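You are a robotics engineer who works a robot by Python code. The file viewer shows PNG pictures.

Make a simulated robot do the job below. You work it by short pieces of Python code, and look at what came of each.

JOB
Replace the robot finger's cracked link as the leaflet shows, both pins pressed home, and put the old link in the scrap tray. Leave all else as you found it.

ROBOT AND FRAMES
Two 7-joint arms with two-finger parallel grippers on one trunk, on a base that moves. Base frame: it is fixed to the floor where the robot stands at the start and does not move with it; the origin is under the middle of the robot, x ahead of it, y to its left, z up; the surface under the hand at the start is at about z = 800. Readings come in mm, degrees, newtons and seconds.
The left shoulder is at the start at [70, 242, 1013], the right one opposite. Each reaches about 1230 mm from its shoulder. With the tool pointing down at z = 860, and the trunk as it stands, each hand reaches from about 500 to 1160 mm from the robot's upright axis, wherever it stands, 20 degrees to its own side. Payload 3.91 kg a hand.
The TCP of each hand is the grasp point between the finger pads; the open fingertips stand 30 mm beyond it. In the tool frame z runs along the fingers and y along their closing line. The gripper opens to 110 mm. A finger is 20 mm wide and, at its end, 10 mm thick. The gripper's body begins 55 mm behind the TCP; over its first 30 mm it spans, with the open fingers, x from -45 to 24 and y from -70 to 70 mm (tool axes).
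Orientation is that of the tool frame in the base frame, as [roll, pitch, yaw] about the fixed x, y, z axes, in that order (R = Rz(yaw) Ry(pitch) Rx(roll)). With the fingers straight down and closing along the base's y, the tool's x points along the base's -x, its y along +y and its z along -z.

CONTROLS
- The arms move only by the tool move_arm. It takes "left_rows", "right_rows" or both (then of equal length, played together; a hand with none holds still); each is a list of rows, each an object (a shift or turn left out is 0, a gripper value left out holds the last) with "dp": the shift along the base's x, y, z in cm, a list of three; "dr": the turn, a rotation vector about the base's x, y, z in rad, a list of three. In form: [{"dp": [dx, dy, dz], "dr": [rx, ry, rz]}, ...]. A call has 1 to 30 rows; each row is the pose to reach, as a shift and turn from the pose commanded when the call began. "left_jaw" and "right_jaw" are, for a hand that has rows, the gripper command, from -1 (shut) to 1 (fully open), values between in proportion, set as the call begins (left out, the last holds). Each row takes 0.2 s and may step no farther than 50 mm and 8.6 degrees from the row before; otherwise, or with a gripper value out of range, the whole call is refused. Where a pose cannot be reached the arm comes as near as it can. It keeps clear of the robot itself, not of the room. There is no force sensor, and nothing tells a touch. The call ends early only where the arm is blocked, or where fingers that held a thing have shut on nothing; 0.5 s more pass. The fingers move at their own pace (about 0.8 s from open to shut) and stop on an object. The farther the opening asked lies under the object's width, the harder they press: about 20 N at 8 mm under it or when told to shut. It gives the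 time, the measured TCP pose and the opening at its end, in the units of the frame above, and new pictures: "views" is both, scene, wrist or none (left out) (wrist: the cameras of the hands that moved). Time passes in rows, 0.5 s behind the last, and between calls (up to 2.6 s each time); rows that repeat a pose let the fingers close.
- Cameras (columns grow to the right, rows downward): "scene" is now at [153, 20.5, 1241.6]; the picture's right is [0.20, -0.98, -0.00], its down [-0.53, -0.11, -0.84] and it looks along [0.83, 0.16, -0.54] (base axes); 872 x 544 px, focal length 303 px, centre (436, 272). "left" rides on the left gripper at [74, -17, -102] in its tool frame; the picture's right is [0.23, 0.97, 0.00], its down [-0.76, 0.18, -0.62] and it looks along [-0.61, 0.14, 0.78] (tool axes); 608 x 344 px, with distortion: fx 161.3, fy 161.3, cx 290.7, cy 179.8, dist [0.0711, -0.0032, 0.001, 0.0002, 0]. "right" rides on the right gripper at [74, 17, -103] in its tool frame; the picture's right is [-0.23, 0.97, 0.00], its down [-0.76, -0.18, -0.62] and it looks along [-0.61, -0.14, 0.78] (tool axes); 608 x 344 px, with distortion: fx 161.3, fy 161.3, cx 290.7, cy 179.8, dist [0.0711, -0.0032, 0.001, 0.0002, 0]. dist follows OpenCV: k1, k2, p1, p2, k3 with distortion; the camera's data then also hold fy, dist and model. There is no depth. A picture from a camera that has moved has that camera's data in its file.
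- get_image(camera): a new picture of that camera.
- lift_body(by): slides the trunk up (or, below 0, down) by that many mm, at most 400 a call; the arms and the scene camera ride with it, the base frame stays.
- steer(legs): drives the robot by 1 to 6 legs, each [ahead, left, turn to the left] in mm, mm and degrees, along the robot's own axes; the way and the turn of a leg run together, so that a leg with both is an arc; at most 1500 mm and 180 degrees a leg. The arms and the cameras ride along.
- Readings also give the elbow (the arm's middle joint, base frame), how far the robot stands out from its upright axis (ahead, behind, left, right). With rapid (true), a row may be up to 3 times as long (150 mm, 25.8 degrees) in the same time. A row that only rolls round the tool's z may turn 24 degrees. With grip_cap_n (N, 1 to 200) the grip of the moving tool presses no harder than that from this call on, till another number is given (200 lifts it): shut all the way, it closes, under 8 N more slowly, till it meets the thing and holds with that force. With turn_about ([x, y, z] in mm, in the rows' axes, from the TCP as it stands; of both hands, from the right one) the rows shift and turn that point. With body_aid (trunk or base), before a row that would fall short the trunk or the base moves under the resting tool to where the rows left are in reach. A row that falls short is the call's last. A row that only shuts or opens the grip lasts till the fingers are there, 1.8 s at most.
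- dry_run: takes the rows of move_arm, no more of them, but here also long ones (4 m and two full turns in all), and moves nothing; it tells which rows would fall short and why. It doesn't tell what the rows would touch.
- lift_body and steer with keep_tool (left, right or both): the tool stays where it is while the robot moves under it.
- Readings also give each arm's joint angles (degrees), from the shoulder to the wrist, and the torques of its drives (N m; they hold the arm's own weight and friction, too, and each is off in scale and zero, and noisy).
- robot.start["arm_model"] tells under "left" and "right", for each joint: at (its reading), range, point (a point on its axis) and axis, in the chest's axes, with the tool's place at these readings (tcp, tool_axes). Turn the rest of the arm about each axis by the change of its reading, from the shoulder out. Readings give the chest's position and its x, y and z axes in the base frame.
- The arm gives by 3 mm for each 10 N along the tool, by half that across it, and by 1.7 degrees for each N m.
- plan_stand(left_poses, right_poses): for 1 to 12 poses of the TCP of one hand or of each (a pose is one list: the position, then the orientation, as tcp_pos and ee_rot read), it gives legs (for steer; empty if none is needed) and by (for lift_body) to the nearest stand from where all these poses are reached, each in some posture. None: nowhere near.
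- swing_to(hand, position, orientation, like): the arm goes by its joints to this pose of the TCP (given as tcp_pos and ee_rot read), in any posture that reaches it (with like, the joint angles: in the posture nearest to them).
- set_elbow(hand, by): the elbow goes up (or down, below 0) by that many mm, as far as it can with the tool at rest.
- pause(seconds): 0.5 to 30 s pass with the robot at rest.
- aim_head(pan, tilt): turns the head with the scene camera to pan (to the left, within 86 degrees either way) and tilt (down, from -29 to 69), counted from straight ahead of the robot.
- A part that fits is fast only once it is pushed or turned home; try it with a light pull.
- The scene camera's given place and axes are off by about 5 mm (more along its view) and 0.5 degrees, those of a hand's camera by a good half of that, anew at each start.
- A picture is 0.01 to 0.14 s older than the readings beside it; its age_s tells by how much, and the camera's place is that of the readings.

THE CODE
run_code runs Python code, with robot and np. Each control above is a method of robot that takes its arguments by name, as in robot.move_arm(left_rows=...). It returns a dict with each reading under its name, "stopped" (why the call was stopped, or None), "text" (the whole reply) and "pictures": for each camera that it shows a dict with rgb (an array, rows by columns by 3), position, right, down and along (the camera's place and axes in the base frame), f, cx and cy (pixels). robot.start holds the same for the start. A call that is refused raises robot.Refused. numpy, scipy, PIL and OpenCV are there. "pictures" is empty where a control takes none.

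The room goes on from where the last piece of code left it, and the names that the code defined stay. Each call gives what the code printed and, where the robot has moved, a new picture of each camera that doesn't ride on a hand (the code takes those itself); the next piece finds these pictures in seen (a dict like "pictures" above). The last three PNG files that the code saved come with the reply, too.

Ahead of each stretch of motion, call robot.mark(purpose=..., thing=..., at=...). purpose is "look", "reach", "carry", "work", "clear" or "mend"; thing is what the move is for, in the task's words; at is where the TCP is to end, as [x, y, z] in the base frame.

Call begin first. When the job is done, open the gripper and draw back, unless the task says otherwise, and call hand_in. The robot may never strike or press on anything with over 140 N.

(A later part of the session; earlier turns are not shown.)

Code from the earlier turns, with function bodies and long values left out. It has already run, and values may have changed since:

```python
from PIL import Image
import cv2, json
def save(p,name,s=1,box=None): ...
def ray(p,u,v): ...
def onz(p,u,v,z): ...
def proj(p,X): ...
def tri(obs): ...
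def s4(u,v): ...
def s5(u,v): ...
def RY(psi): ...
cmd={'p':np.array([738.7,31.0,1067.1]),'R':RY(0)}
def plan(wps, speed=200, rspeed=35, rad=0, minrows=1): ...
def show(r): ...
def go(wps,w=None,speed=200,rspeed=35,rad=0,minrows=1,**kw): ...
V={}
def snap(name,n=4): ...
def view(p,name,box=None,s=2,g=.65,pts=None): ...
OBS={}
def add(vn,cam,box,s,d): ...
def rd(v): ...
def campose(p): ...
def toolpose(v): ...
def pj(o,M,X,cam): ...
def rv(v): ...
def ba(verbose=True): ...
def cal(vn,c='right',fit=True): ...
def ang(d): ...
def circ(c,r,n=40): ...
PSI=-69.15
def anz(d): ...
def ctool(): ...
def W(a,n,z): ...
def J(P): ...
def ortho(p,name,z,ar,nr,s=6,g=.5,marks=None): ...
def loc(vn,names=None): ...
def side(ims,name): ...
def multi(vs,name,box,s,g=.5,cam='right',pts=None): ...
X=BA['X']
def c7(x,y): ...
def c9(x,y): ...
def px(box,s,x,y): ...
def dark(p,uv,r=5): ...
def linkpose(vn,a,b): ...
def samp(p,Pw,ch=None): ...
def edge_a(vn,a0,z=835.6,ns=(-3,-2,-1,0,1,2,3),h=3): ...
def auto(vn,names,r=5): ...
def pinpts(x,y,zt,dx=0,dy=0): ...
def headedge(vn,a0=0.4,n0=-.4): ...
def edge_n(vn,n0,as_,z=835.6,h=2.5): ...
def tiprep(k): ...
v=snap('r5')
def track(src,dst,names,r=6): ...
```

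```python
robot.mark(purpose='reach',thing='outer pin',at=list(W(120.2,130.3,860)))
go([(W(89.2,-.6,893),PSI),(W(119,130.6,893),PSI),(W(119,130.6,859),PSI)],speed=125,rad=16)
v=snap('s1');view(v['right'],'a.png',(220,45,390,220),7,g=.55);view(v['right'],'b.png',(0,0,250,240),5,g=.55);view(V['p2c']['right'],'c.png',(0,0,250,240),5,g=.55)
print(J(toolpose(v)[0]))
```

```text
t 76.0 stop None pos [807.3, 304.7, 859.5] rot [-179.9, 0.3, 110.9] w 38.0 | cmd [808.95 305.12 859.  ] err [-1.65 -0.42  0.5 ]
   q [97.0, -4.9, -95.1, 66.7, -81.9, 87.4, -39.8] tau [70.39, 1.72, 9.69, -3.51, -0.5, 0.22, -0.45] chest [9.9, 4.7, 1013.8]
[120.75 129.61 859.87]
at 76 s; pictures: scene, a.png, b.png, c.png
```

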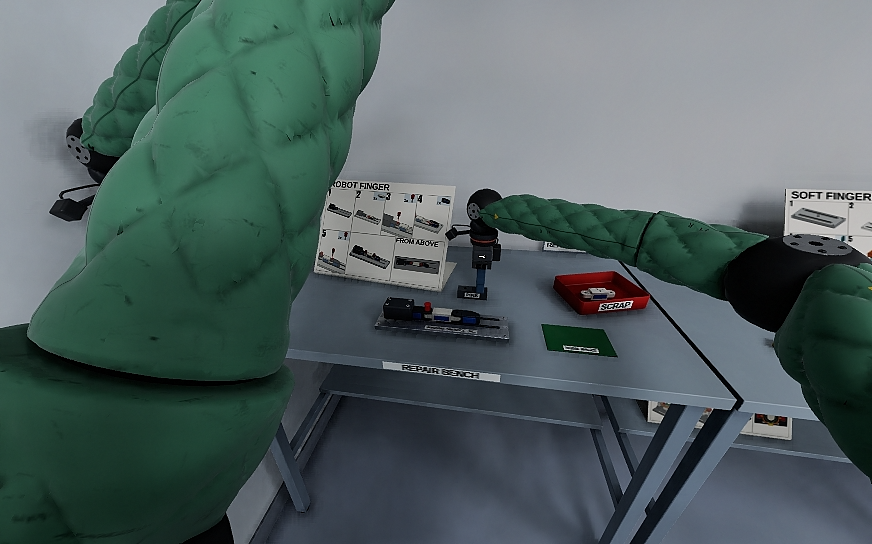

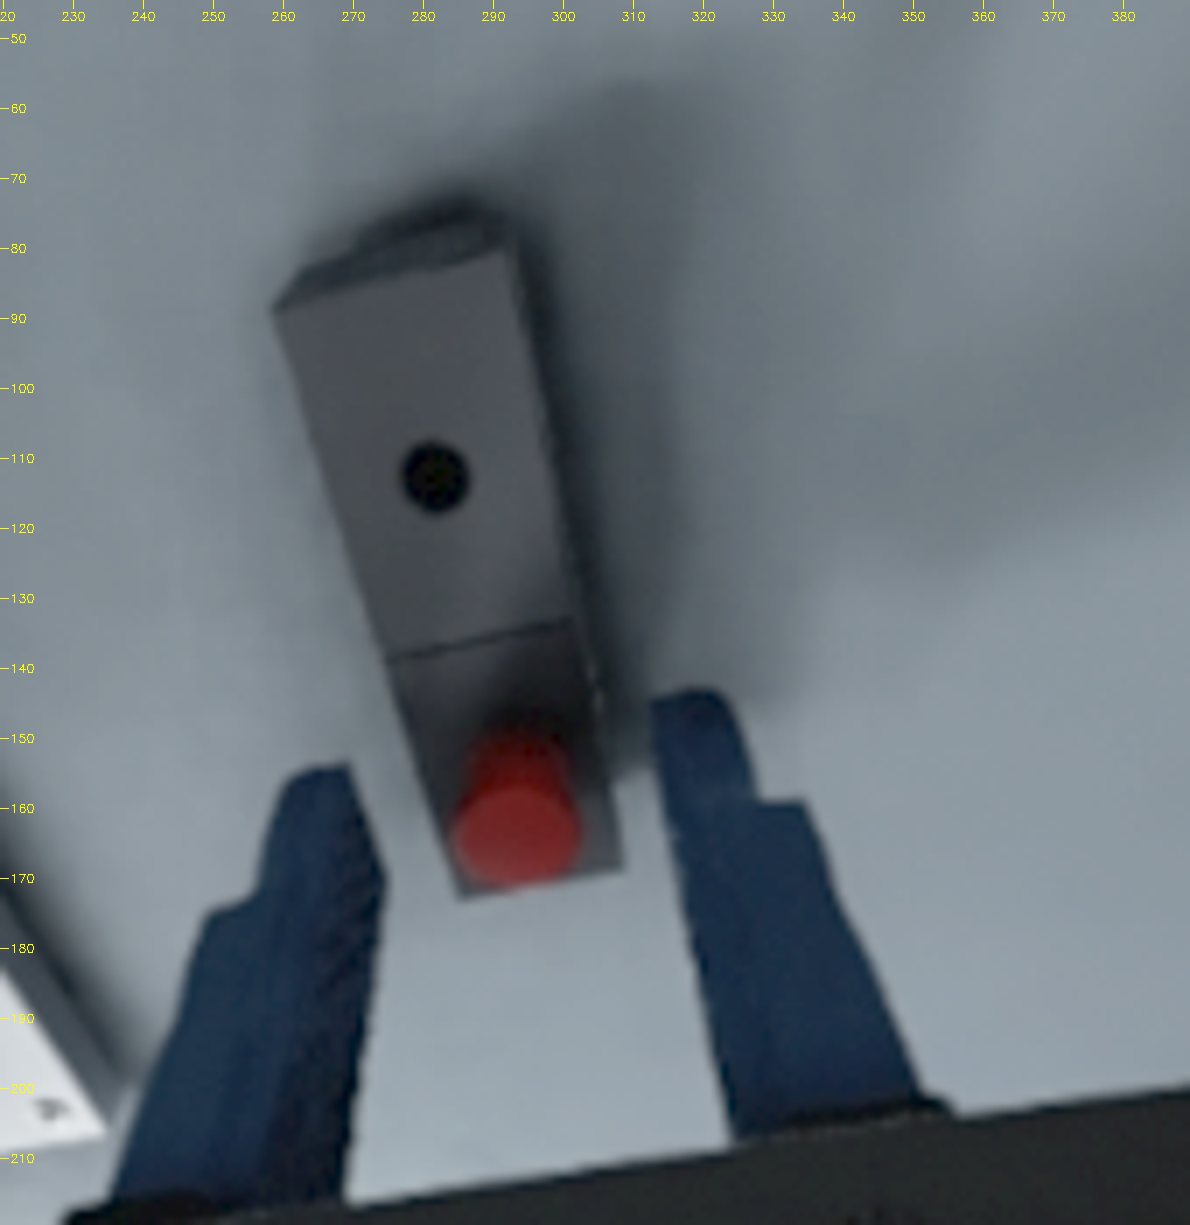

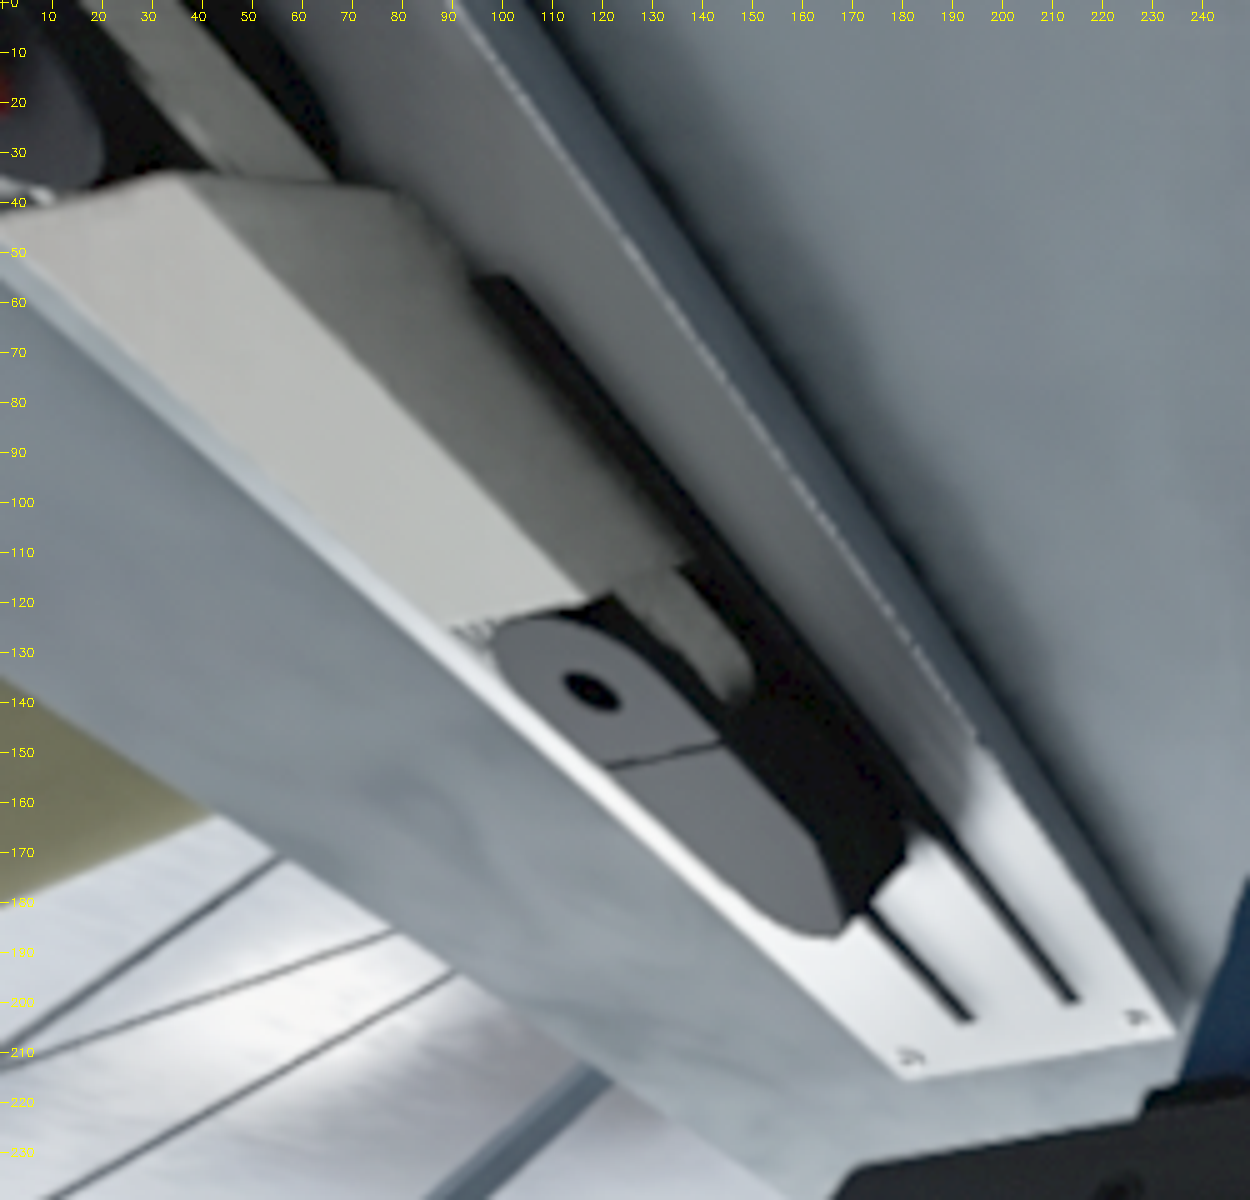

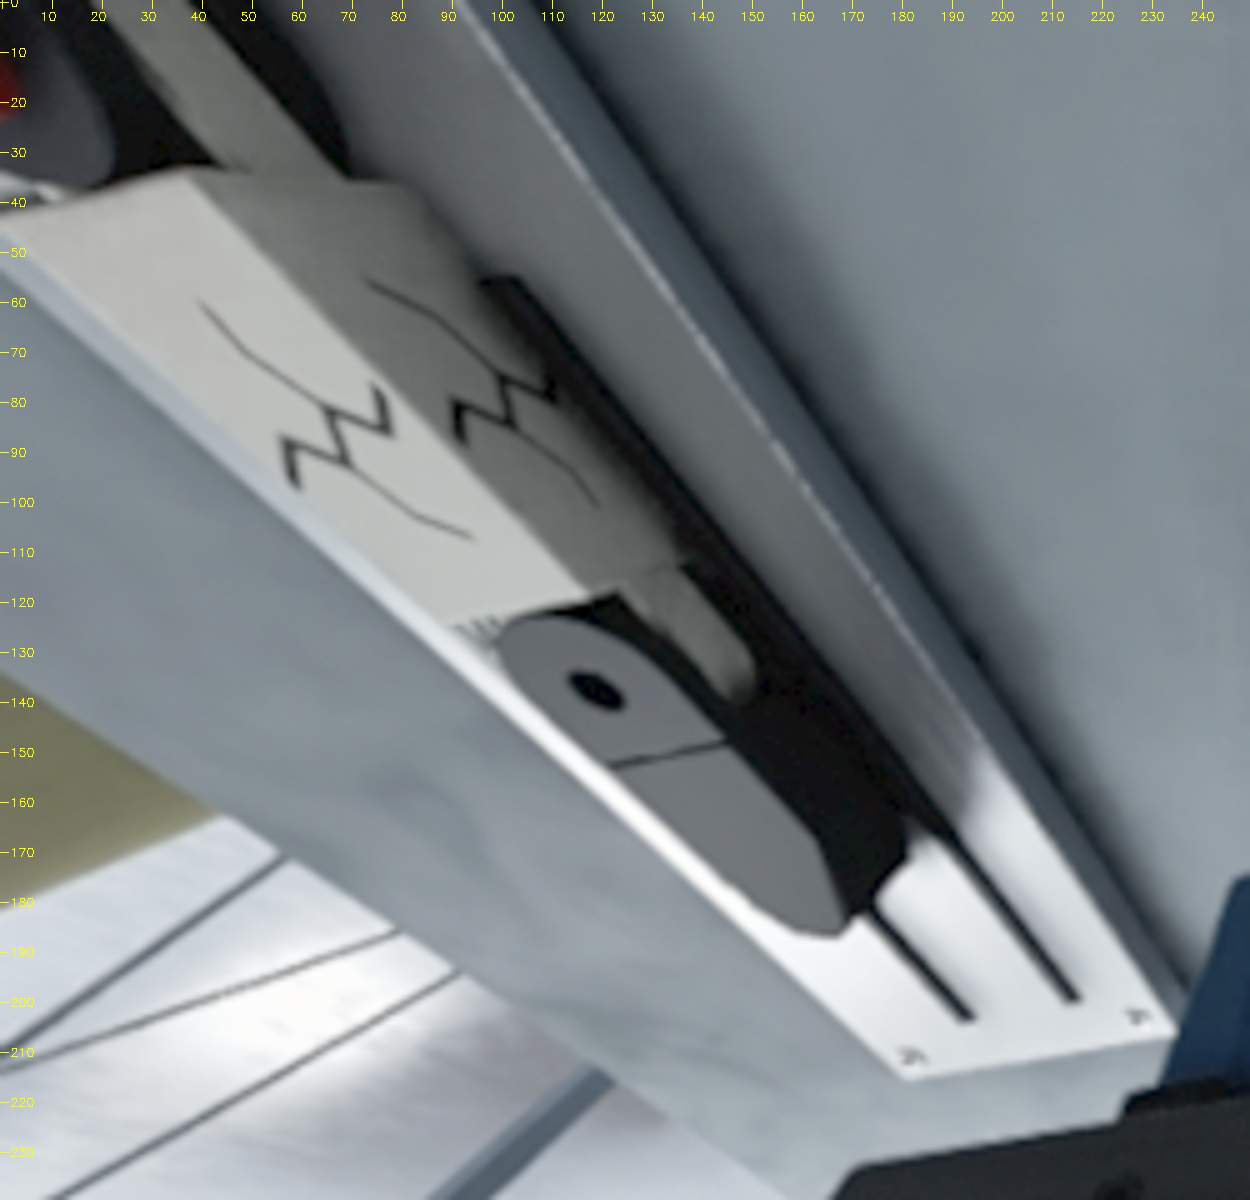

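```python
r=go([(W(118.8,131.2,859),PSI)],w=0,minrows=2)
v=snap('s2')
robot.mark(purpose='carry',thing='outer pin',at=list(W(70.3,-.4,871)))
go([(W(118.8,131.2,910),PSI),(W(70,0.4,910),PSI),(W(70,0.4,896),PSI)],speed=85,rad=14)
v=snap('s3');view(v['right'],'a.png',(220,35,390,215),7,g=.55);view(v['right'],'b.png',(365,60,475,200),7,g=.55);multi(['s2','s3','q3'],'c.png',(280,132,304,178),20)
print(J(toolpose(v)[0]))
for k in['s1','s2']:
    t,R=track('p2b',k,['hA','railF','railB','scF','scB']);p=cal(k);print('hB in tool',R.T@(X['hB']-t),'H2 now',J(onz(p,*dark(p,proj(p,X['H2'])[0],8),835.5)))
```

```text
t 76.7 stop None pos [809.5, 304.6, 860.3] rot [-179.6, -0.2, 111.0] w 14.4 | cmd [809.44 305.52 859.  ] err [ 0.06 -0.92  1.3 ]
   q [96.8, -4.9, -94.9, 66.5, -81.7, 87.4, -40.1] tau [70.43, 1.39, 10.65, -1.96, -0.68, 0.32, -0.36] chest [9.9, 4.8, 1013.7]
t 79.6 stop None pos [669.3, 303.6, 898.3] rot [-179.8, 0.0, 111.0] w 14.4 | cmd [669.84 304.73 896.  ] err [-0.54 -1.13  2.3 ]
   q [100.9, -1.0, -93.3, 86.9, -79.3, 86.9, -23.6] tau [66.73, 2.44, 13.36, -4.39, -0.43, 0.11, -0.39] chest [9.3, 4.1, 1012.9]
[ 70.47   0.81 896.55]
s1 tcp [120.38 129.54 860.15] cmd [119.  130.6 859. ] e [-0.2   0.32  0.28 -0.01  0.02 -0.04] res {'hA': 0.1, 'scF': 0.1, 'scB': 0.1, 'railF': 0.1, 'railB': 0.1}
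   tool z [ 0.12 -0.08] yaw vs jig 0.2
hB in tool [ 0.56  0.07 34.94] H2 now [ 69.97  -0.26 835.5 ]
s2 tcp [119.82 130.57 860.39] cmd [118.8 131.2 859. ] e [-0.28 -0.53 -0.28  0.02 -0.02  0.02] res {'hA': 0.2, 'scF': 0.2, 'scB': 0.1, 'railF': 0.2, 'railB': 0.1}
   tool z [-0.26 -0.26] yaw vs jig 0.16
hB in tool [-0.23 -0.85 35.19] H2 now [ 69.7   -0.23 835.5 ]
at 80 s; pictures: scene, a.png, b.png, c.png
```

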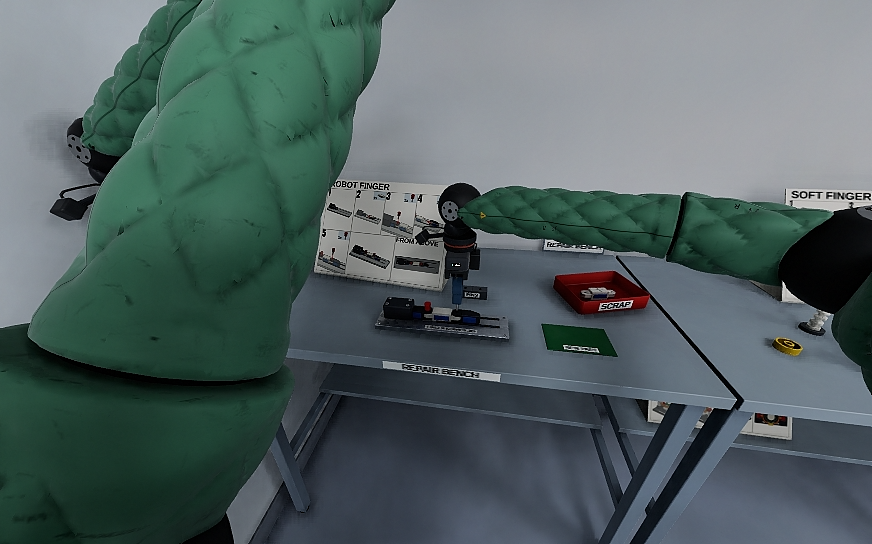

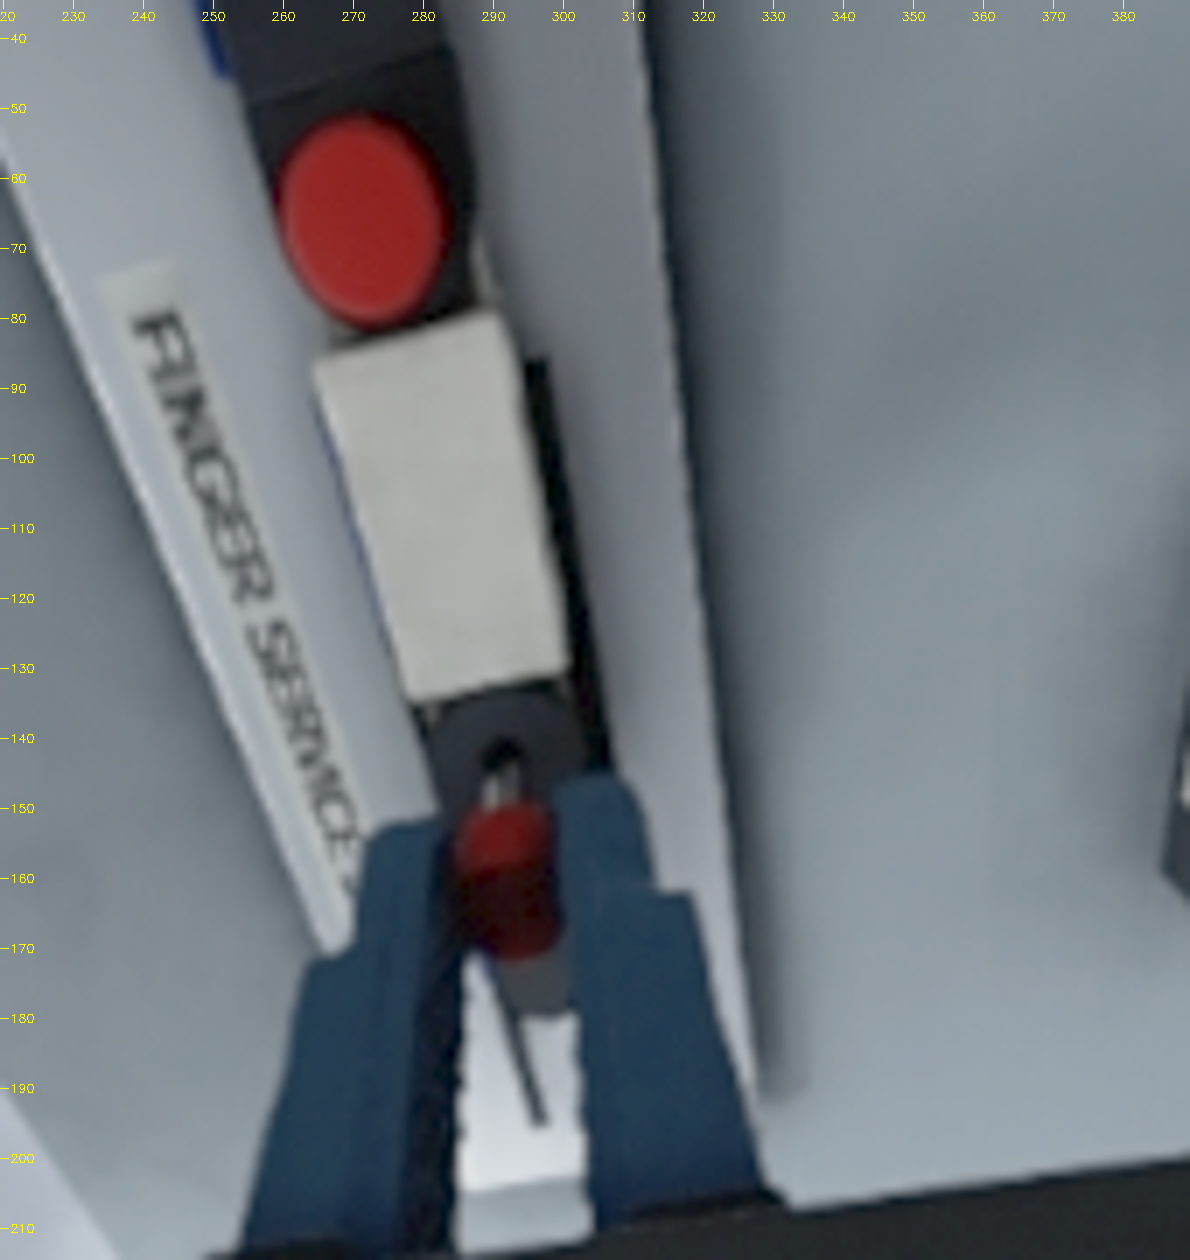

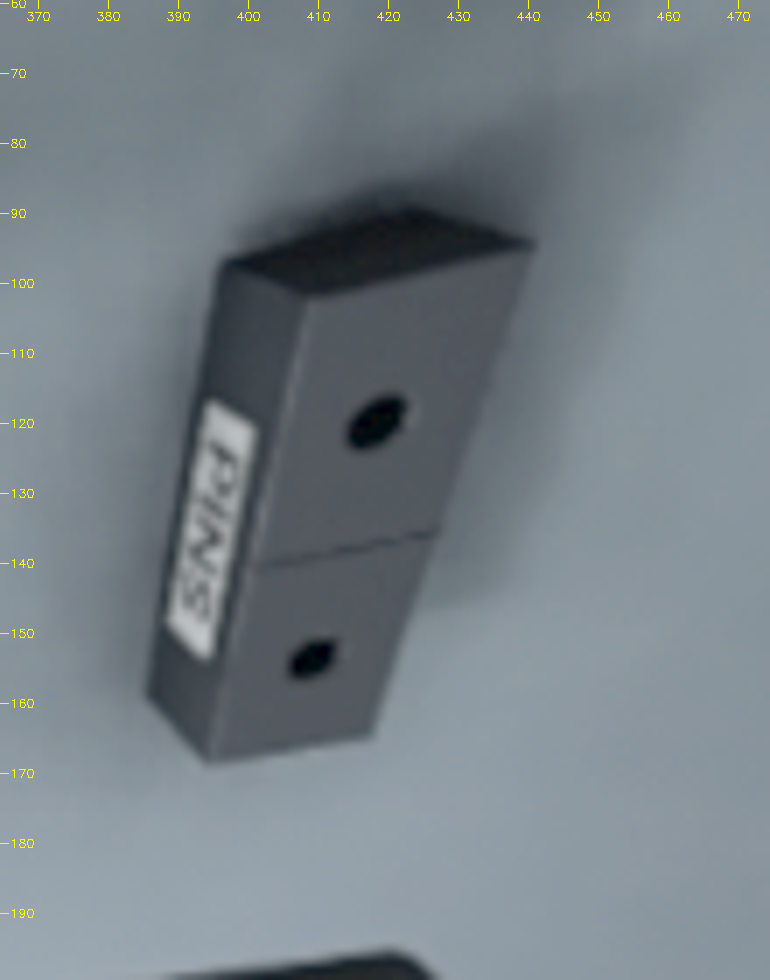

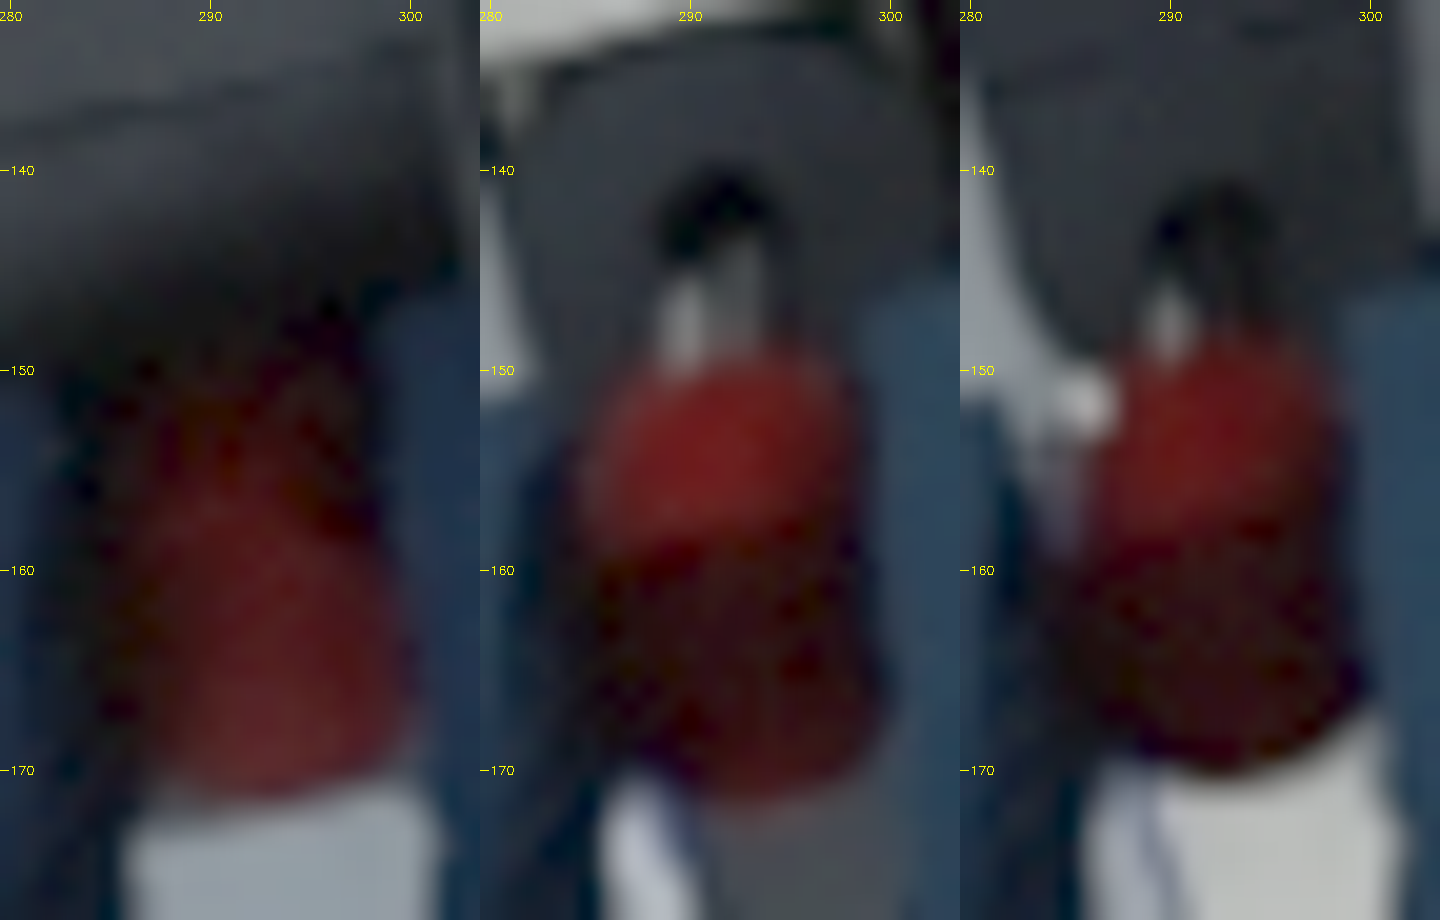

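```python
add('s3','right',(220,35),7,dict(railF=(541,1127),rB0=(536,358)))
add('s3','right',(365,60),7,dict(hA=(377,422),hB=(313,659),hd1=(538,244),hdb1=(220,262),hdb2=(145,695),hd3=(209,767),hd2=(373,739)))
t,R=loc('s3');H2n=W(69.85,-.25,835.55);print('hole in tool',R.T@(H2n-t),proj(cal('s3'),H2n))
print('pin1 now',J(onz(cal('s3'),*px((220,35),7,363,220),851.05)))
multi(['s3','u2'],'a.png',(280,132,304,178),22,pts=pinpts(0.1,-.2,19.2,0,-.4));multi(['u2','s3'],'b.png',(435,280,480,325),15,cam='scene')
```

```text
s3 tcp [ 70.4    0.41 896.66] cmd [ 70.    0.4 896. ] e [-0.4  -0.08  0.11  0.02  0.02  0.03] res {'hA': 0.1, 'hB': 0.2, 'railF': 0.0, 'hd1': 0.2, 'hd2': 0.1, 'hd3': 0.1, 'hdb1': 0.2, 'hdb2': 0.1, 'rB0': 0.4}
   tool z [ 0.08 -0.06] yaw vs jig 0.15
hole in tool [ 0.64 -0.59 61.11] [[291.77 143.08]]
pin1 now [  0.28   0.11 851.05]
at 80 s; pictures: a.png, b.png
```

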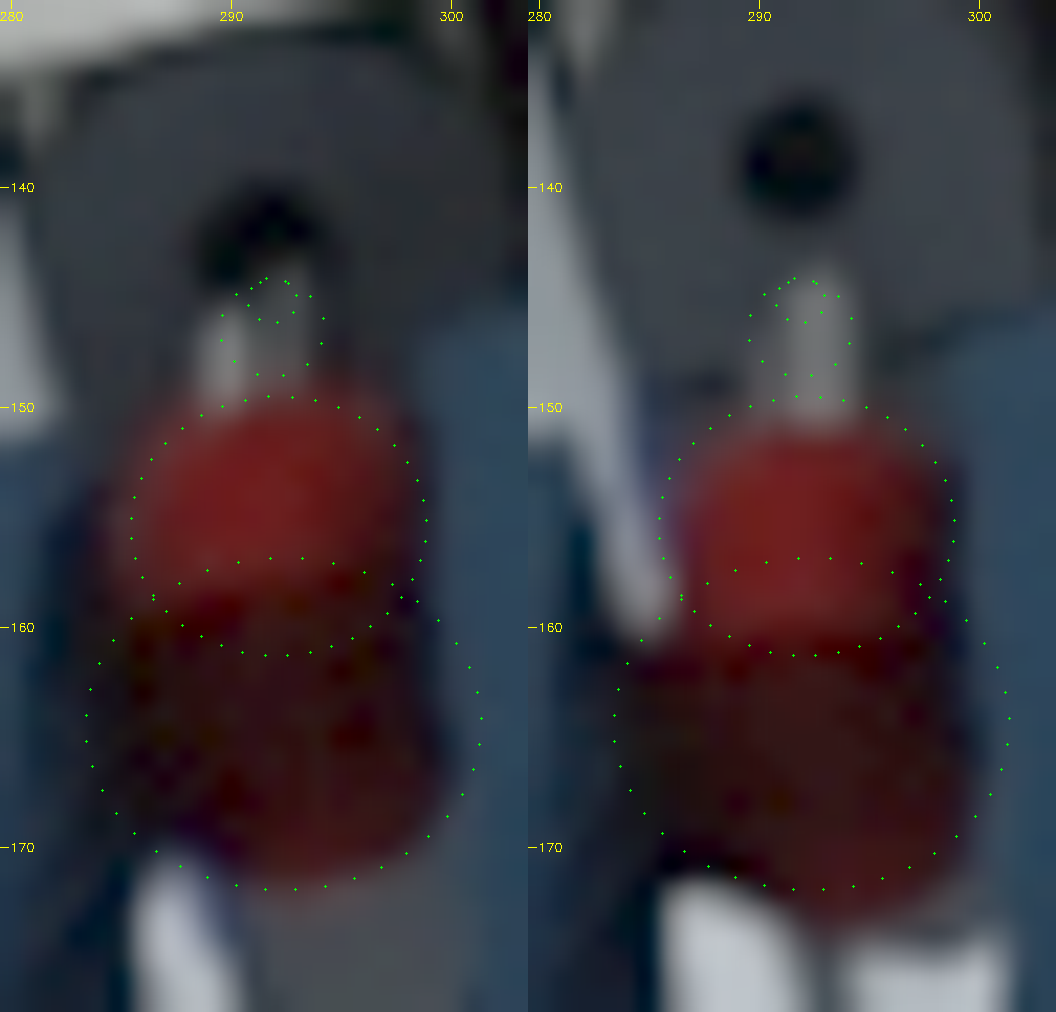

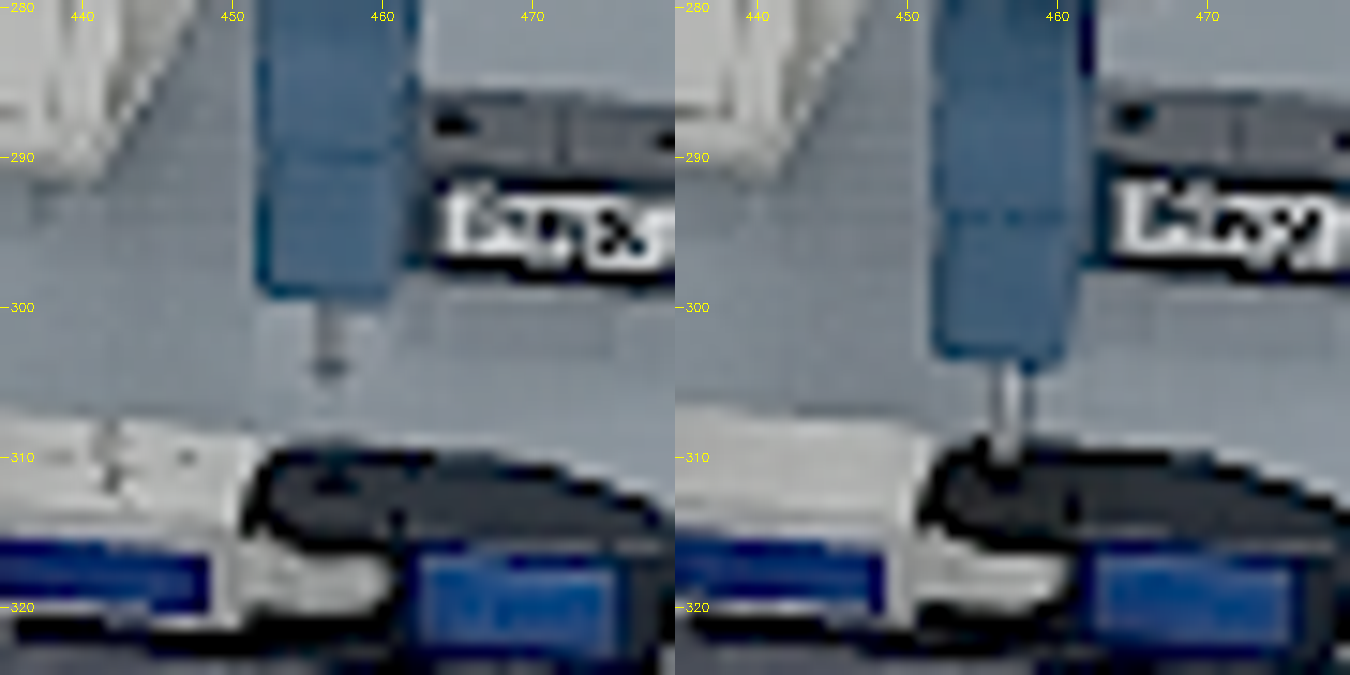

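```python
robot.mark(purpose='work',thing='outer pin',at=list(W(70.2,0,870)))
go([(W(69.7,.3,894),PSI),(W(69.8,.1,880),PSI)],speed=14)
v=snap('s4');t,R=auto('s4',[('hA',8),('hB',7)]);print('hole in tool',R.T@(H2n-t))
multi(['s3','s4'],'b.png',(278,128,306,178),22,pts=pinpts(0.1,-.2,19.2,0,-.4));multi(['s3','s4'],'c.png',(435,280,485,330),14,cam='scene')
```

```text
t 81.3 stop None pos [669.0, 304.1, 882.1] rot [-180.0, 0.0, 111.0] w 14.4 | cmd [669.48 304.81 880.  ] err [-0.48 -0.71  2.1 ]
   q [100.1, -0.9, -94.0, 87.4, -80.2, 86.0, -23.3] tau [61.93, 0.75, 10.15, -0.81, -0.14, 0.35, -0.37] chest [9.2, 4.0, 1012.9]
s4 tcp [ 70.49  -0.69 882.62] cmd [ 69.8   0.1 880. ] e [-0.15  0.03 -0.18 -0.    0.01  0.01] res {'hA': 0.0, 'hB': 0.1}
   tool z [0.01 0.03] yaw vs jig 0.17
hole in tool [ 0.64  0.42 47.07]
at 81 s; pictures: scene, b.png, c.png
```

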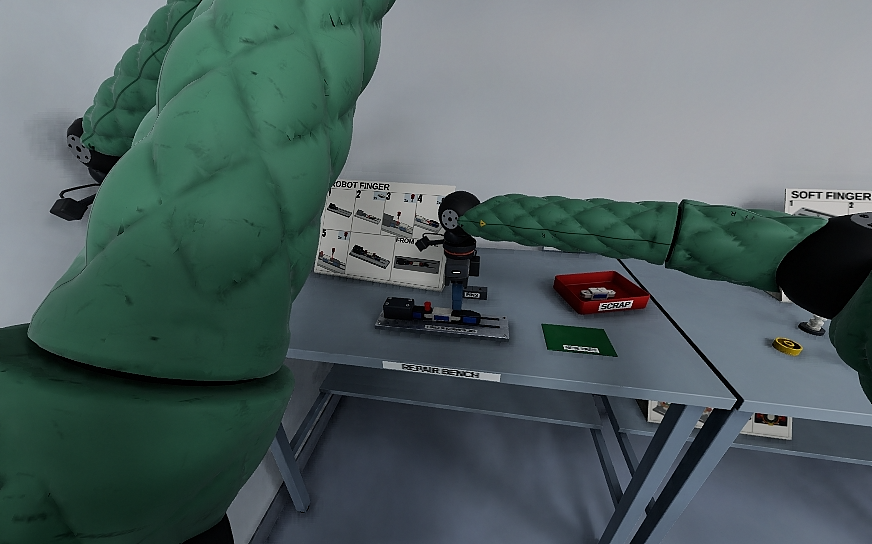

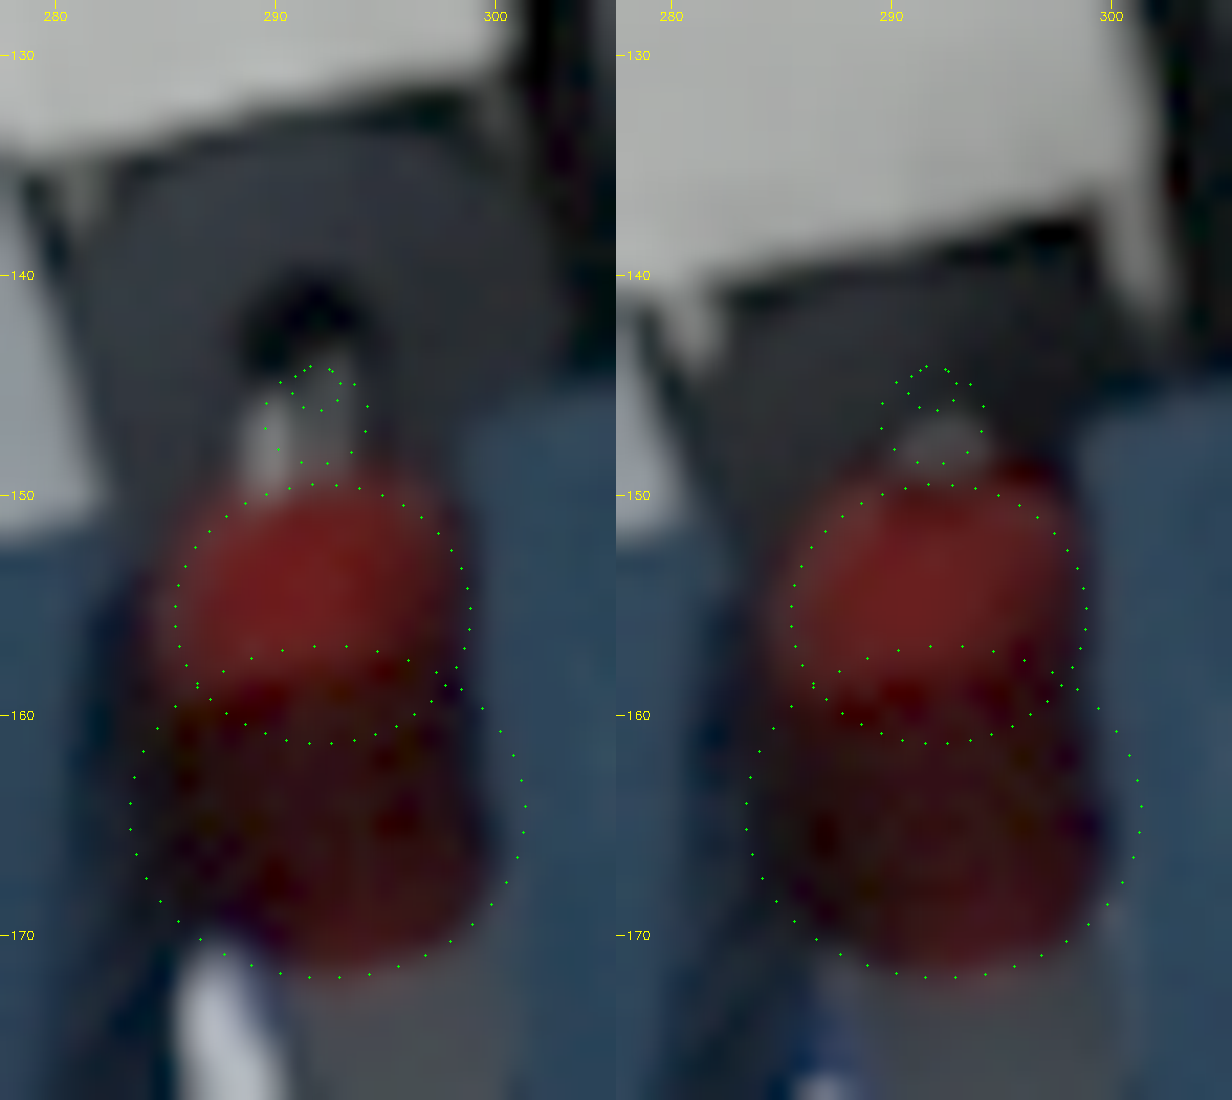

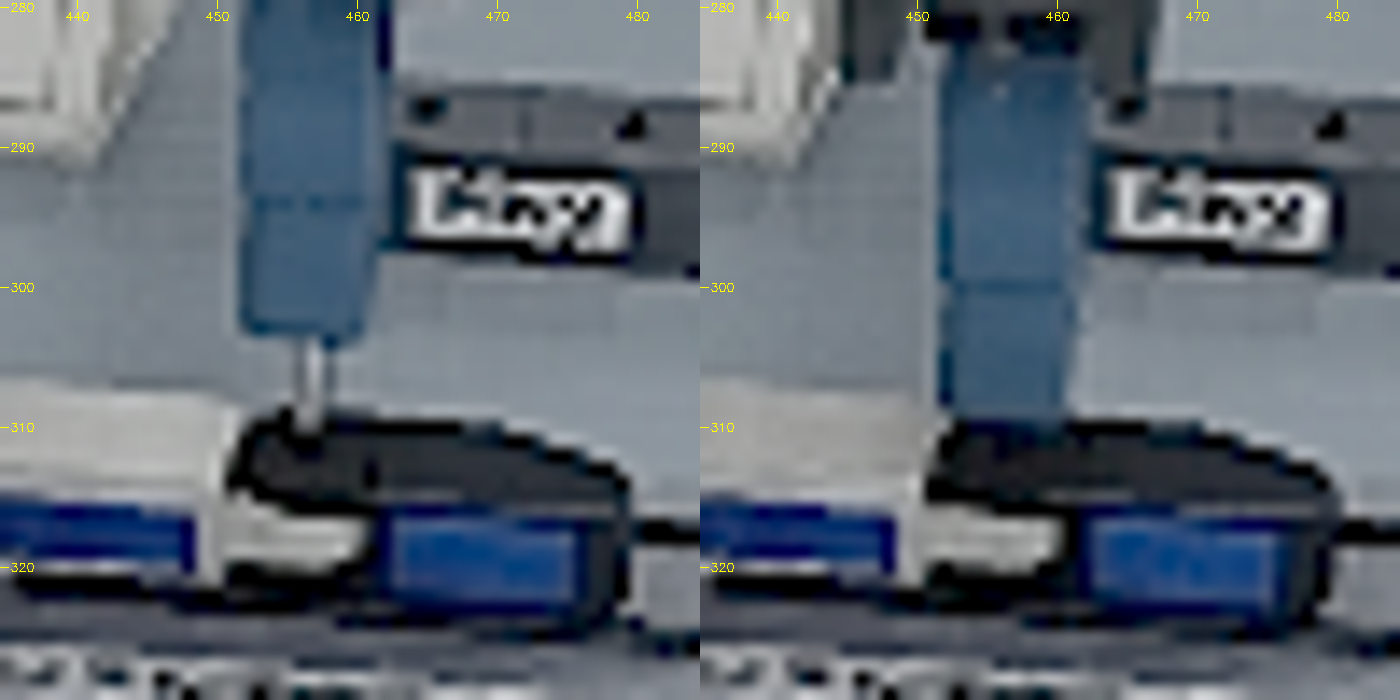

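```python
go([(W(69.8,.4,863.5),PSI)],speed=14)
v=snap('s5');t,R=auto('s5',[('hA',8),('hB',7)]);print('hole in tool',R.T@(H2n-t))
t,R=auto('c2',[('hA',8),('hB',7)]);print('orig hole in tool',R.T@(X['H2']-t))
def headedge2(vn,a0=70.3,n0=-.4):
    im=V[vn]['right']['rgb'].astype(float)
    a=np.arange(a0+5,a0+12.01,.05);pr=samp(cal(vn),[[W(x,n0+n,851.1) for x in a] for n in(-1,0,1,2,3)],im[...,1]).mean(0)
    lo,hi=pr[:15].mean(),pr[-15:].mean();return round(a[np.argmax(pr>(lo+hi)/2)],2)
for k in['g2','c2','s5']: print(k,headedge2(k),edge_a(k,58))
multi(['s5','c2'],'b.png',(270,130,315,200),15);multi(['c2','s5'],'c.png',(435,280,485,330),14,cam='scene')
```

```text
t 82.9 stop None pos [669.2, 305.1, 870.4] rot [-179.9, 0.0, 111.0] w 14.4 | cmd [669.76 304.91 863.5 ] err [-0.56  0.19  6.9 ]
   q [99.4, -1.1, -94.6, 87.3, -80.7, 85.6, -23.3] tau [54.77, 0.67, 5.43, -3.25, -0.71, -0.16, -0.4] chest [7.8, 3.0, 1012.6]
s5 tcp [ 70.01  -1.14 870.6 ] cmd [ 69.8   0.4 863.5] e [ 0.09  0.54 -0.09  0.01  0.    0.02] res {'hA': 0.1, 'hB': 0.1}
   tool z [ 0.06 -0.  ] yaw vs jig 0.27
hole in tool [ 0.19  0.89 35.05]
c2 tcp [ 70.49  -0.64 869.43] cmd [ 69.78   0.02 868.3 ] e [-0.11  0.79 -0.32  0.01  0.02  0.03] res {'hA': 0.1, 'hB': 0.1}
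   tool z [ 0.06 -0.18] yaw vs jig 0.2
orig hole in tool [ 0.47  0.27 33.95]
g2 77.6 57.5
c2 79.4 57.9
s5 78.1 57.55
at 83 s; pictures: scene, b.png, c.png
```

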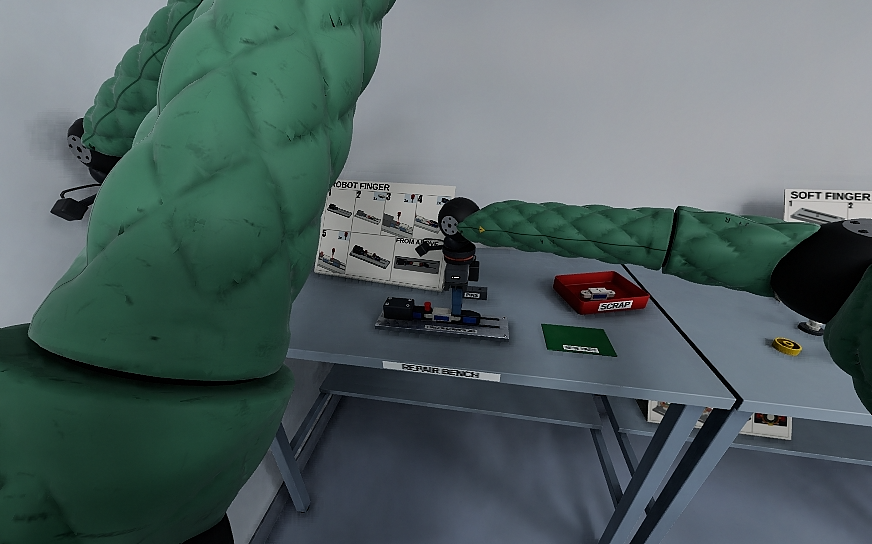

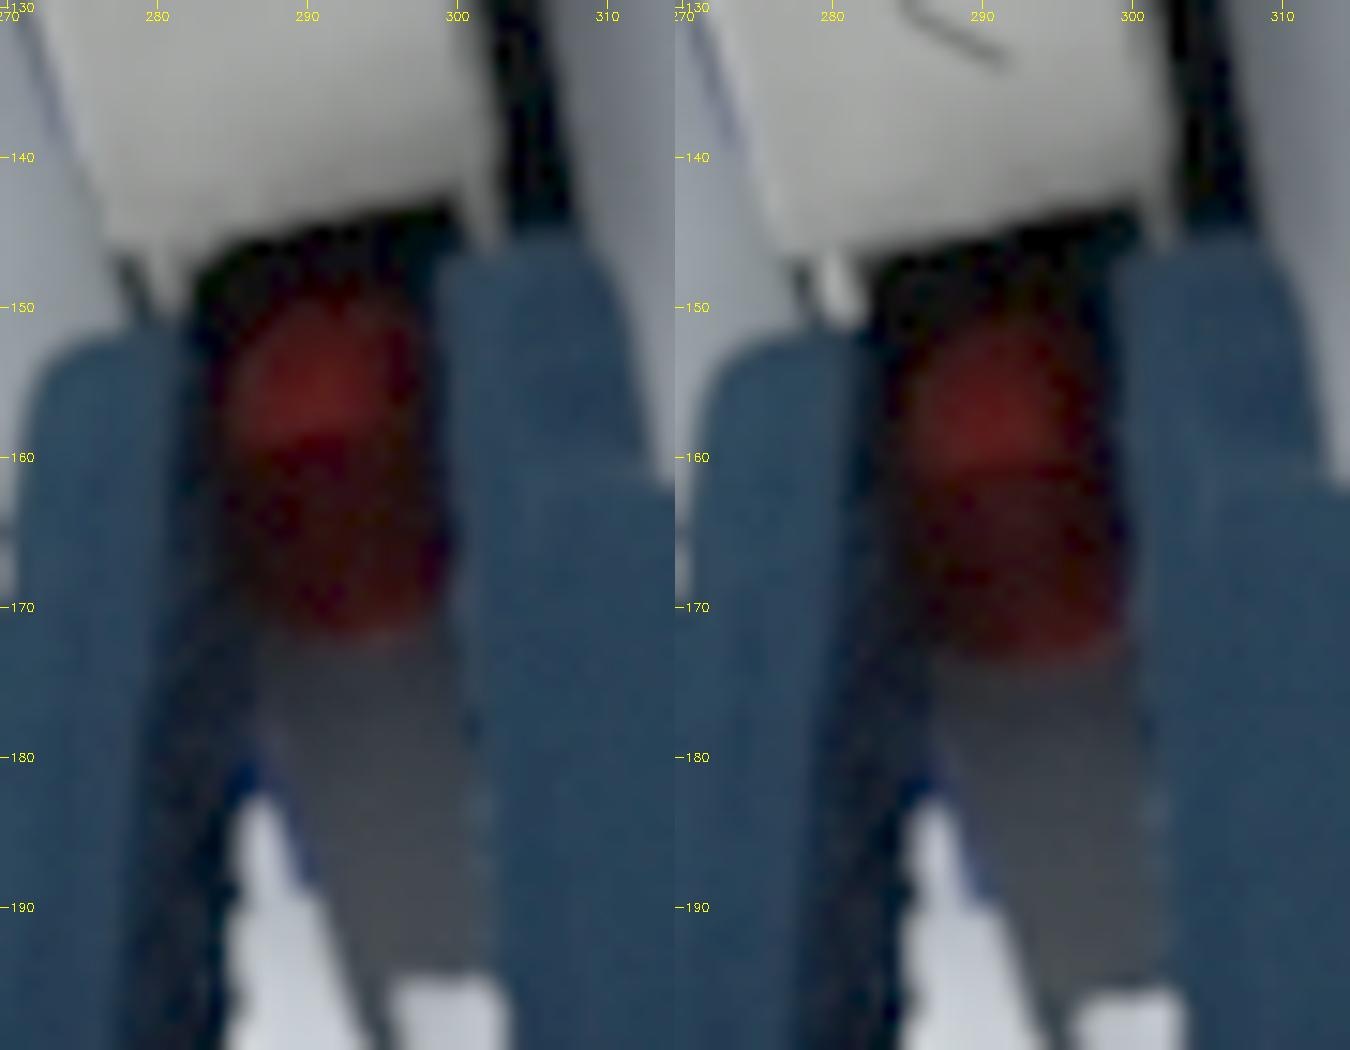

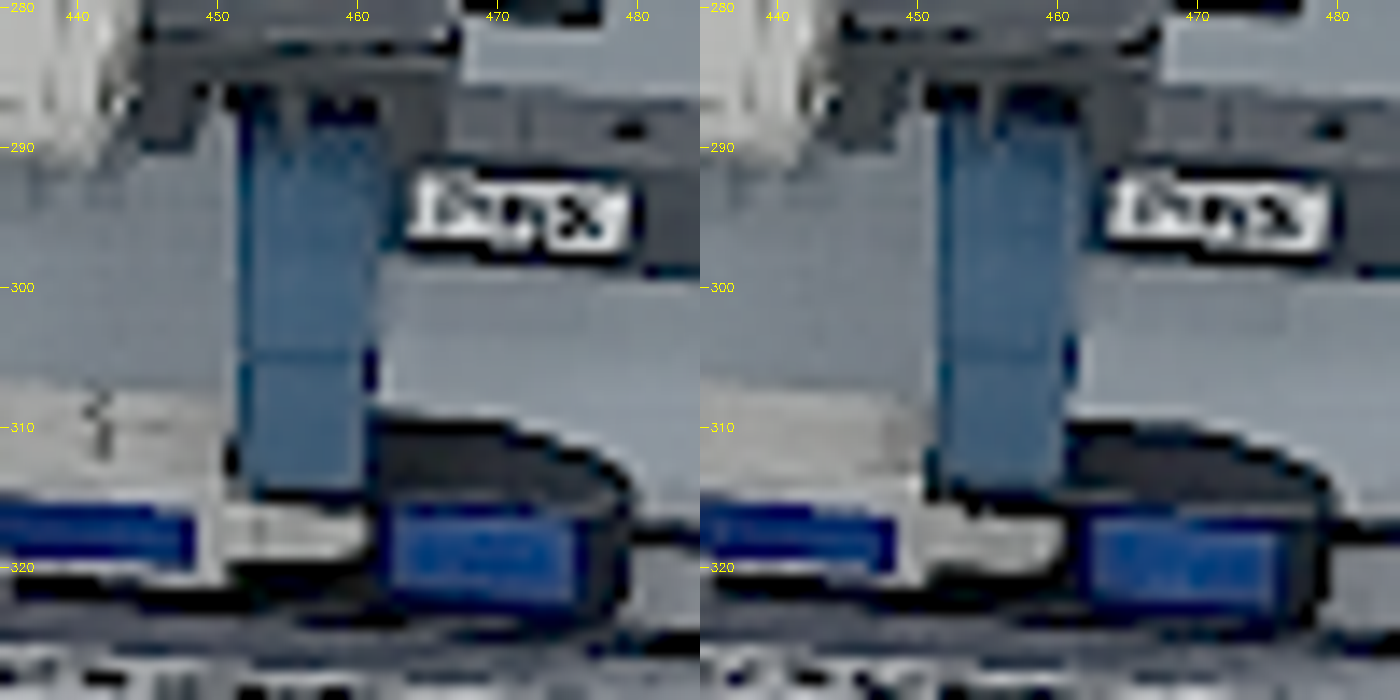

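```python
go([(W(69.8,.3,868.8),PSI)])
v=snap('s6');auto('s6',[('hA',8),('hB',7)])
go([(cmd['p'],PSI)],w=0,grip_cap_n=1)
v=snap('s7');auto('s7',[('hA',8),('hB',7)])
go([(W(69.8,.3,874),PSI)],speed=9)
v=snap('s8');auto('s8',[('hA',8),('hB',7)])
for k in['s6','s7','s8']: print(k,headedge2(k),edge_a(k,58))
multi(['s7','s8'],'b.png',(270,130,315,200),15)
```

```text
t 83.4 stop None pos [669.7, 305.6, 870.5] rot [-179.8, 0.0, 111.0] w 14.4 | cmd [669.67 304.88 868.8 ] err [0.03 0.72 1.7 ]
   q [99.4, -1.1, -94.6, 87.2, -80.6, 85.7, -23.3] tau [62.28, 0.75, 10.11, -2.84, -0.62, 0.28, -0.29] chest [9.3, 3.8, 1011.8]
s6 tcp [ 69.81   0.02 870.27] cmd [ 69.8   0.3 868.8] e [-0.06  0.64 -0.26  0.01  0.02  0.03] res {'hA': 0.1, 'hB': 0.1}
   tool z [ 0.05 -0.16] yaw vs jig 0.13
t 84.3 stop None pos [670.0, 304.8, 868.8] rot [-179.9, 0.1, 111.0] w 15.3 | cmd [669.67 304.88 868.8 ] err [ 0.33 -0.08  0.  ]
   q [99.5, -1.1, -94.6, 87.2, -80.8, 85.6, -23.3] tau [65.15, 0.99, 11.24, -2.95, -0.58, 0.27, -0.37] chest [9.5, 3.9, 1012.0]
s7 tcp [ 69.52   0.52 870.21] cmd [ 69.8   0.3 868.8] e [ 0.51  1.02  0.18  0.02 -0.02  0.03] res {'hA': 0.1, 'hB': 0.1}
   tool z [0.13 0.19] yaw vs jig 0.06
t 85.9 stop None pos [669.5, 305.1, 874.2] rot [-179.9, 0.1, 111.0] w 15.8 | cmd [669.67 304.88 874.  ] err [-0.17  0.22  0.2 ]
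   q [99.7, -1.1, -94.3, 87.3, -80.5, 85.9, -23.3] tau [67.85, 1.63, 13.25, -2.98, -0.48, 0.13, -0.48] chest [9.5, 4.0, 1012.0]
s8 tcp [ 70.29   0.46 875.06] cmd [ 69.8   0.3 874. ] e [-0.37 -0.1  -0.28 -0.    0.02 -0.  ] res {'hA': 0.0, 'hB': 0.1}
   tool z [ 0.09 -0.05] yaw vs jig 0.23
s6 77.85 57.35
s7 77.7 56.9
s8 79.9 58.05
at 86 s; pictures: scene, b.png
```

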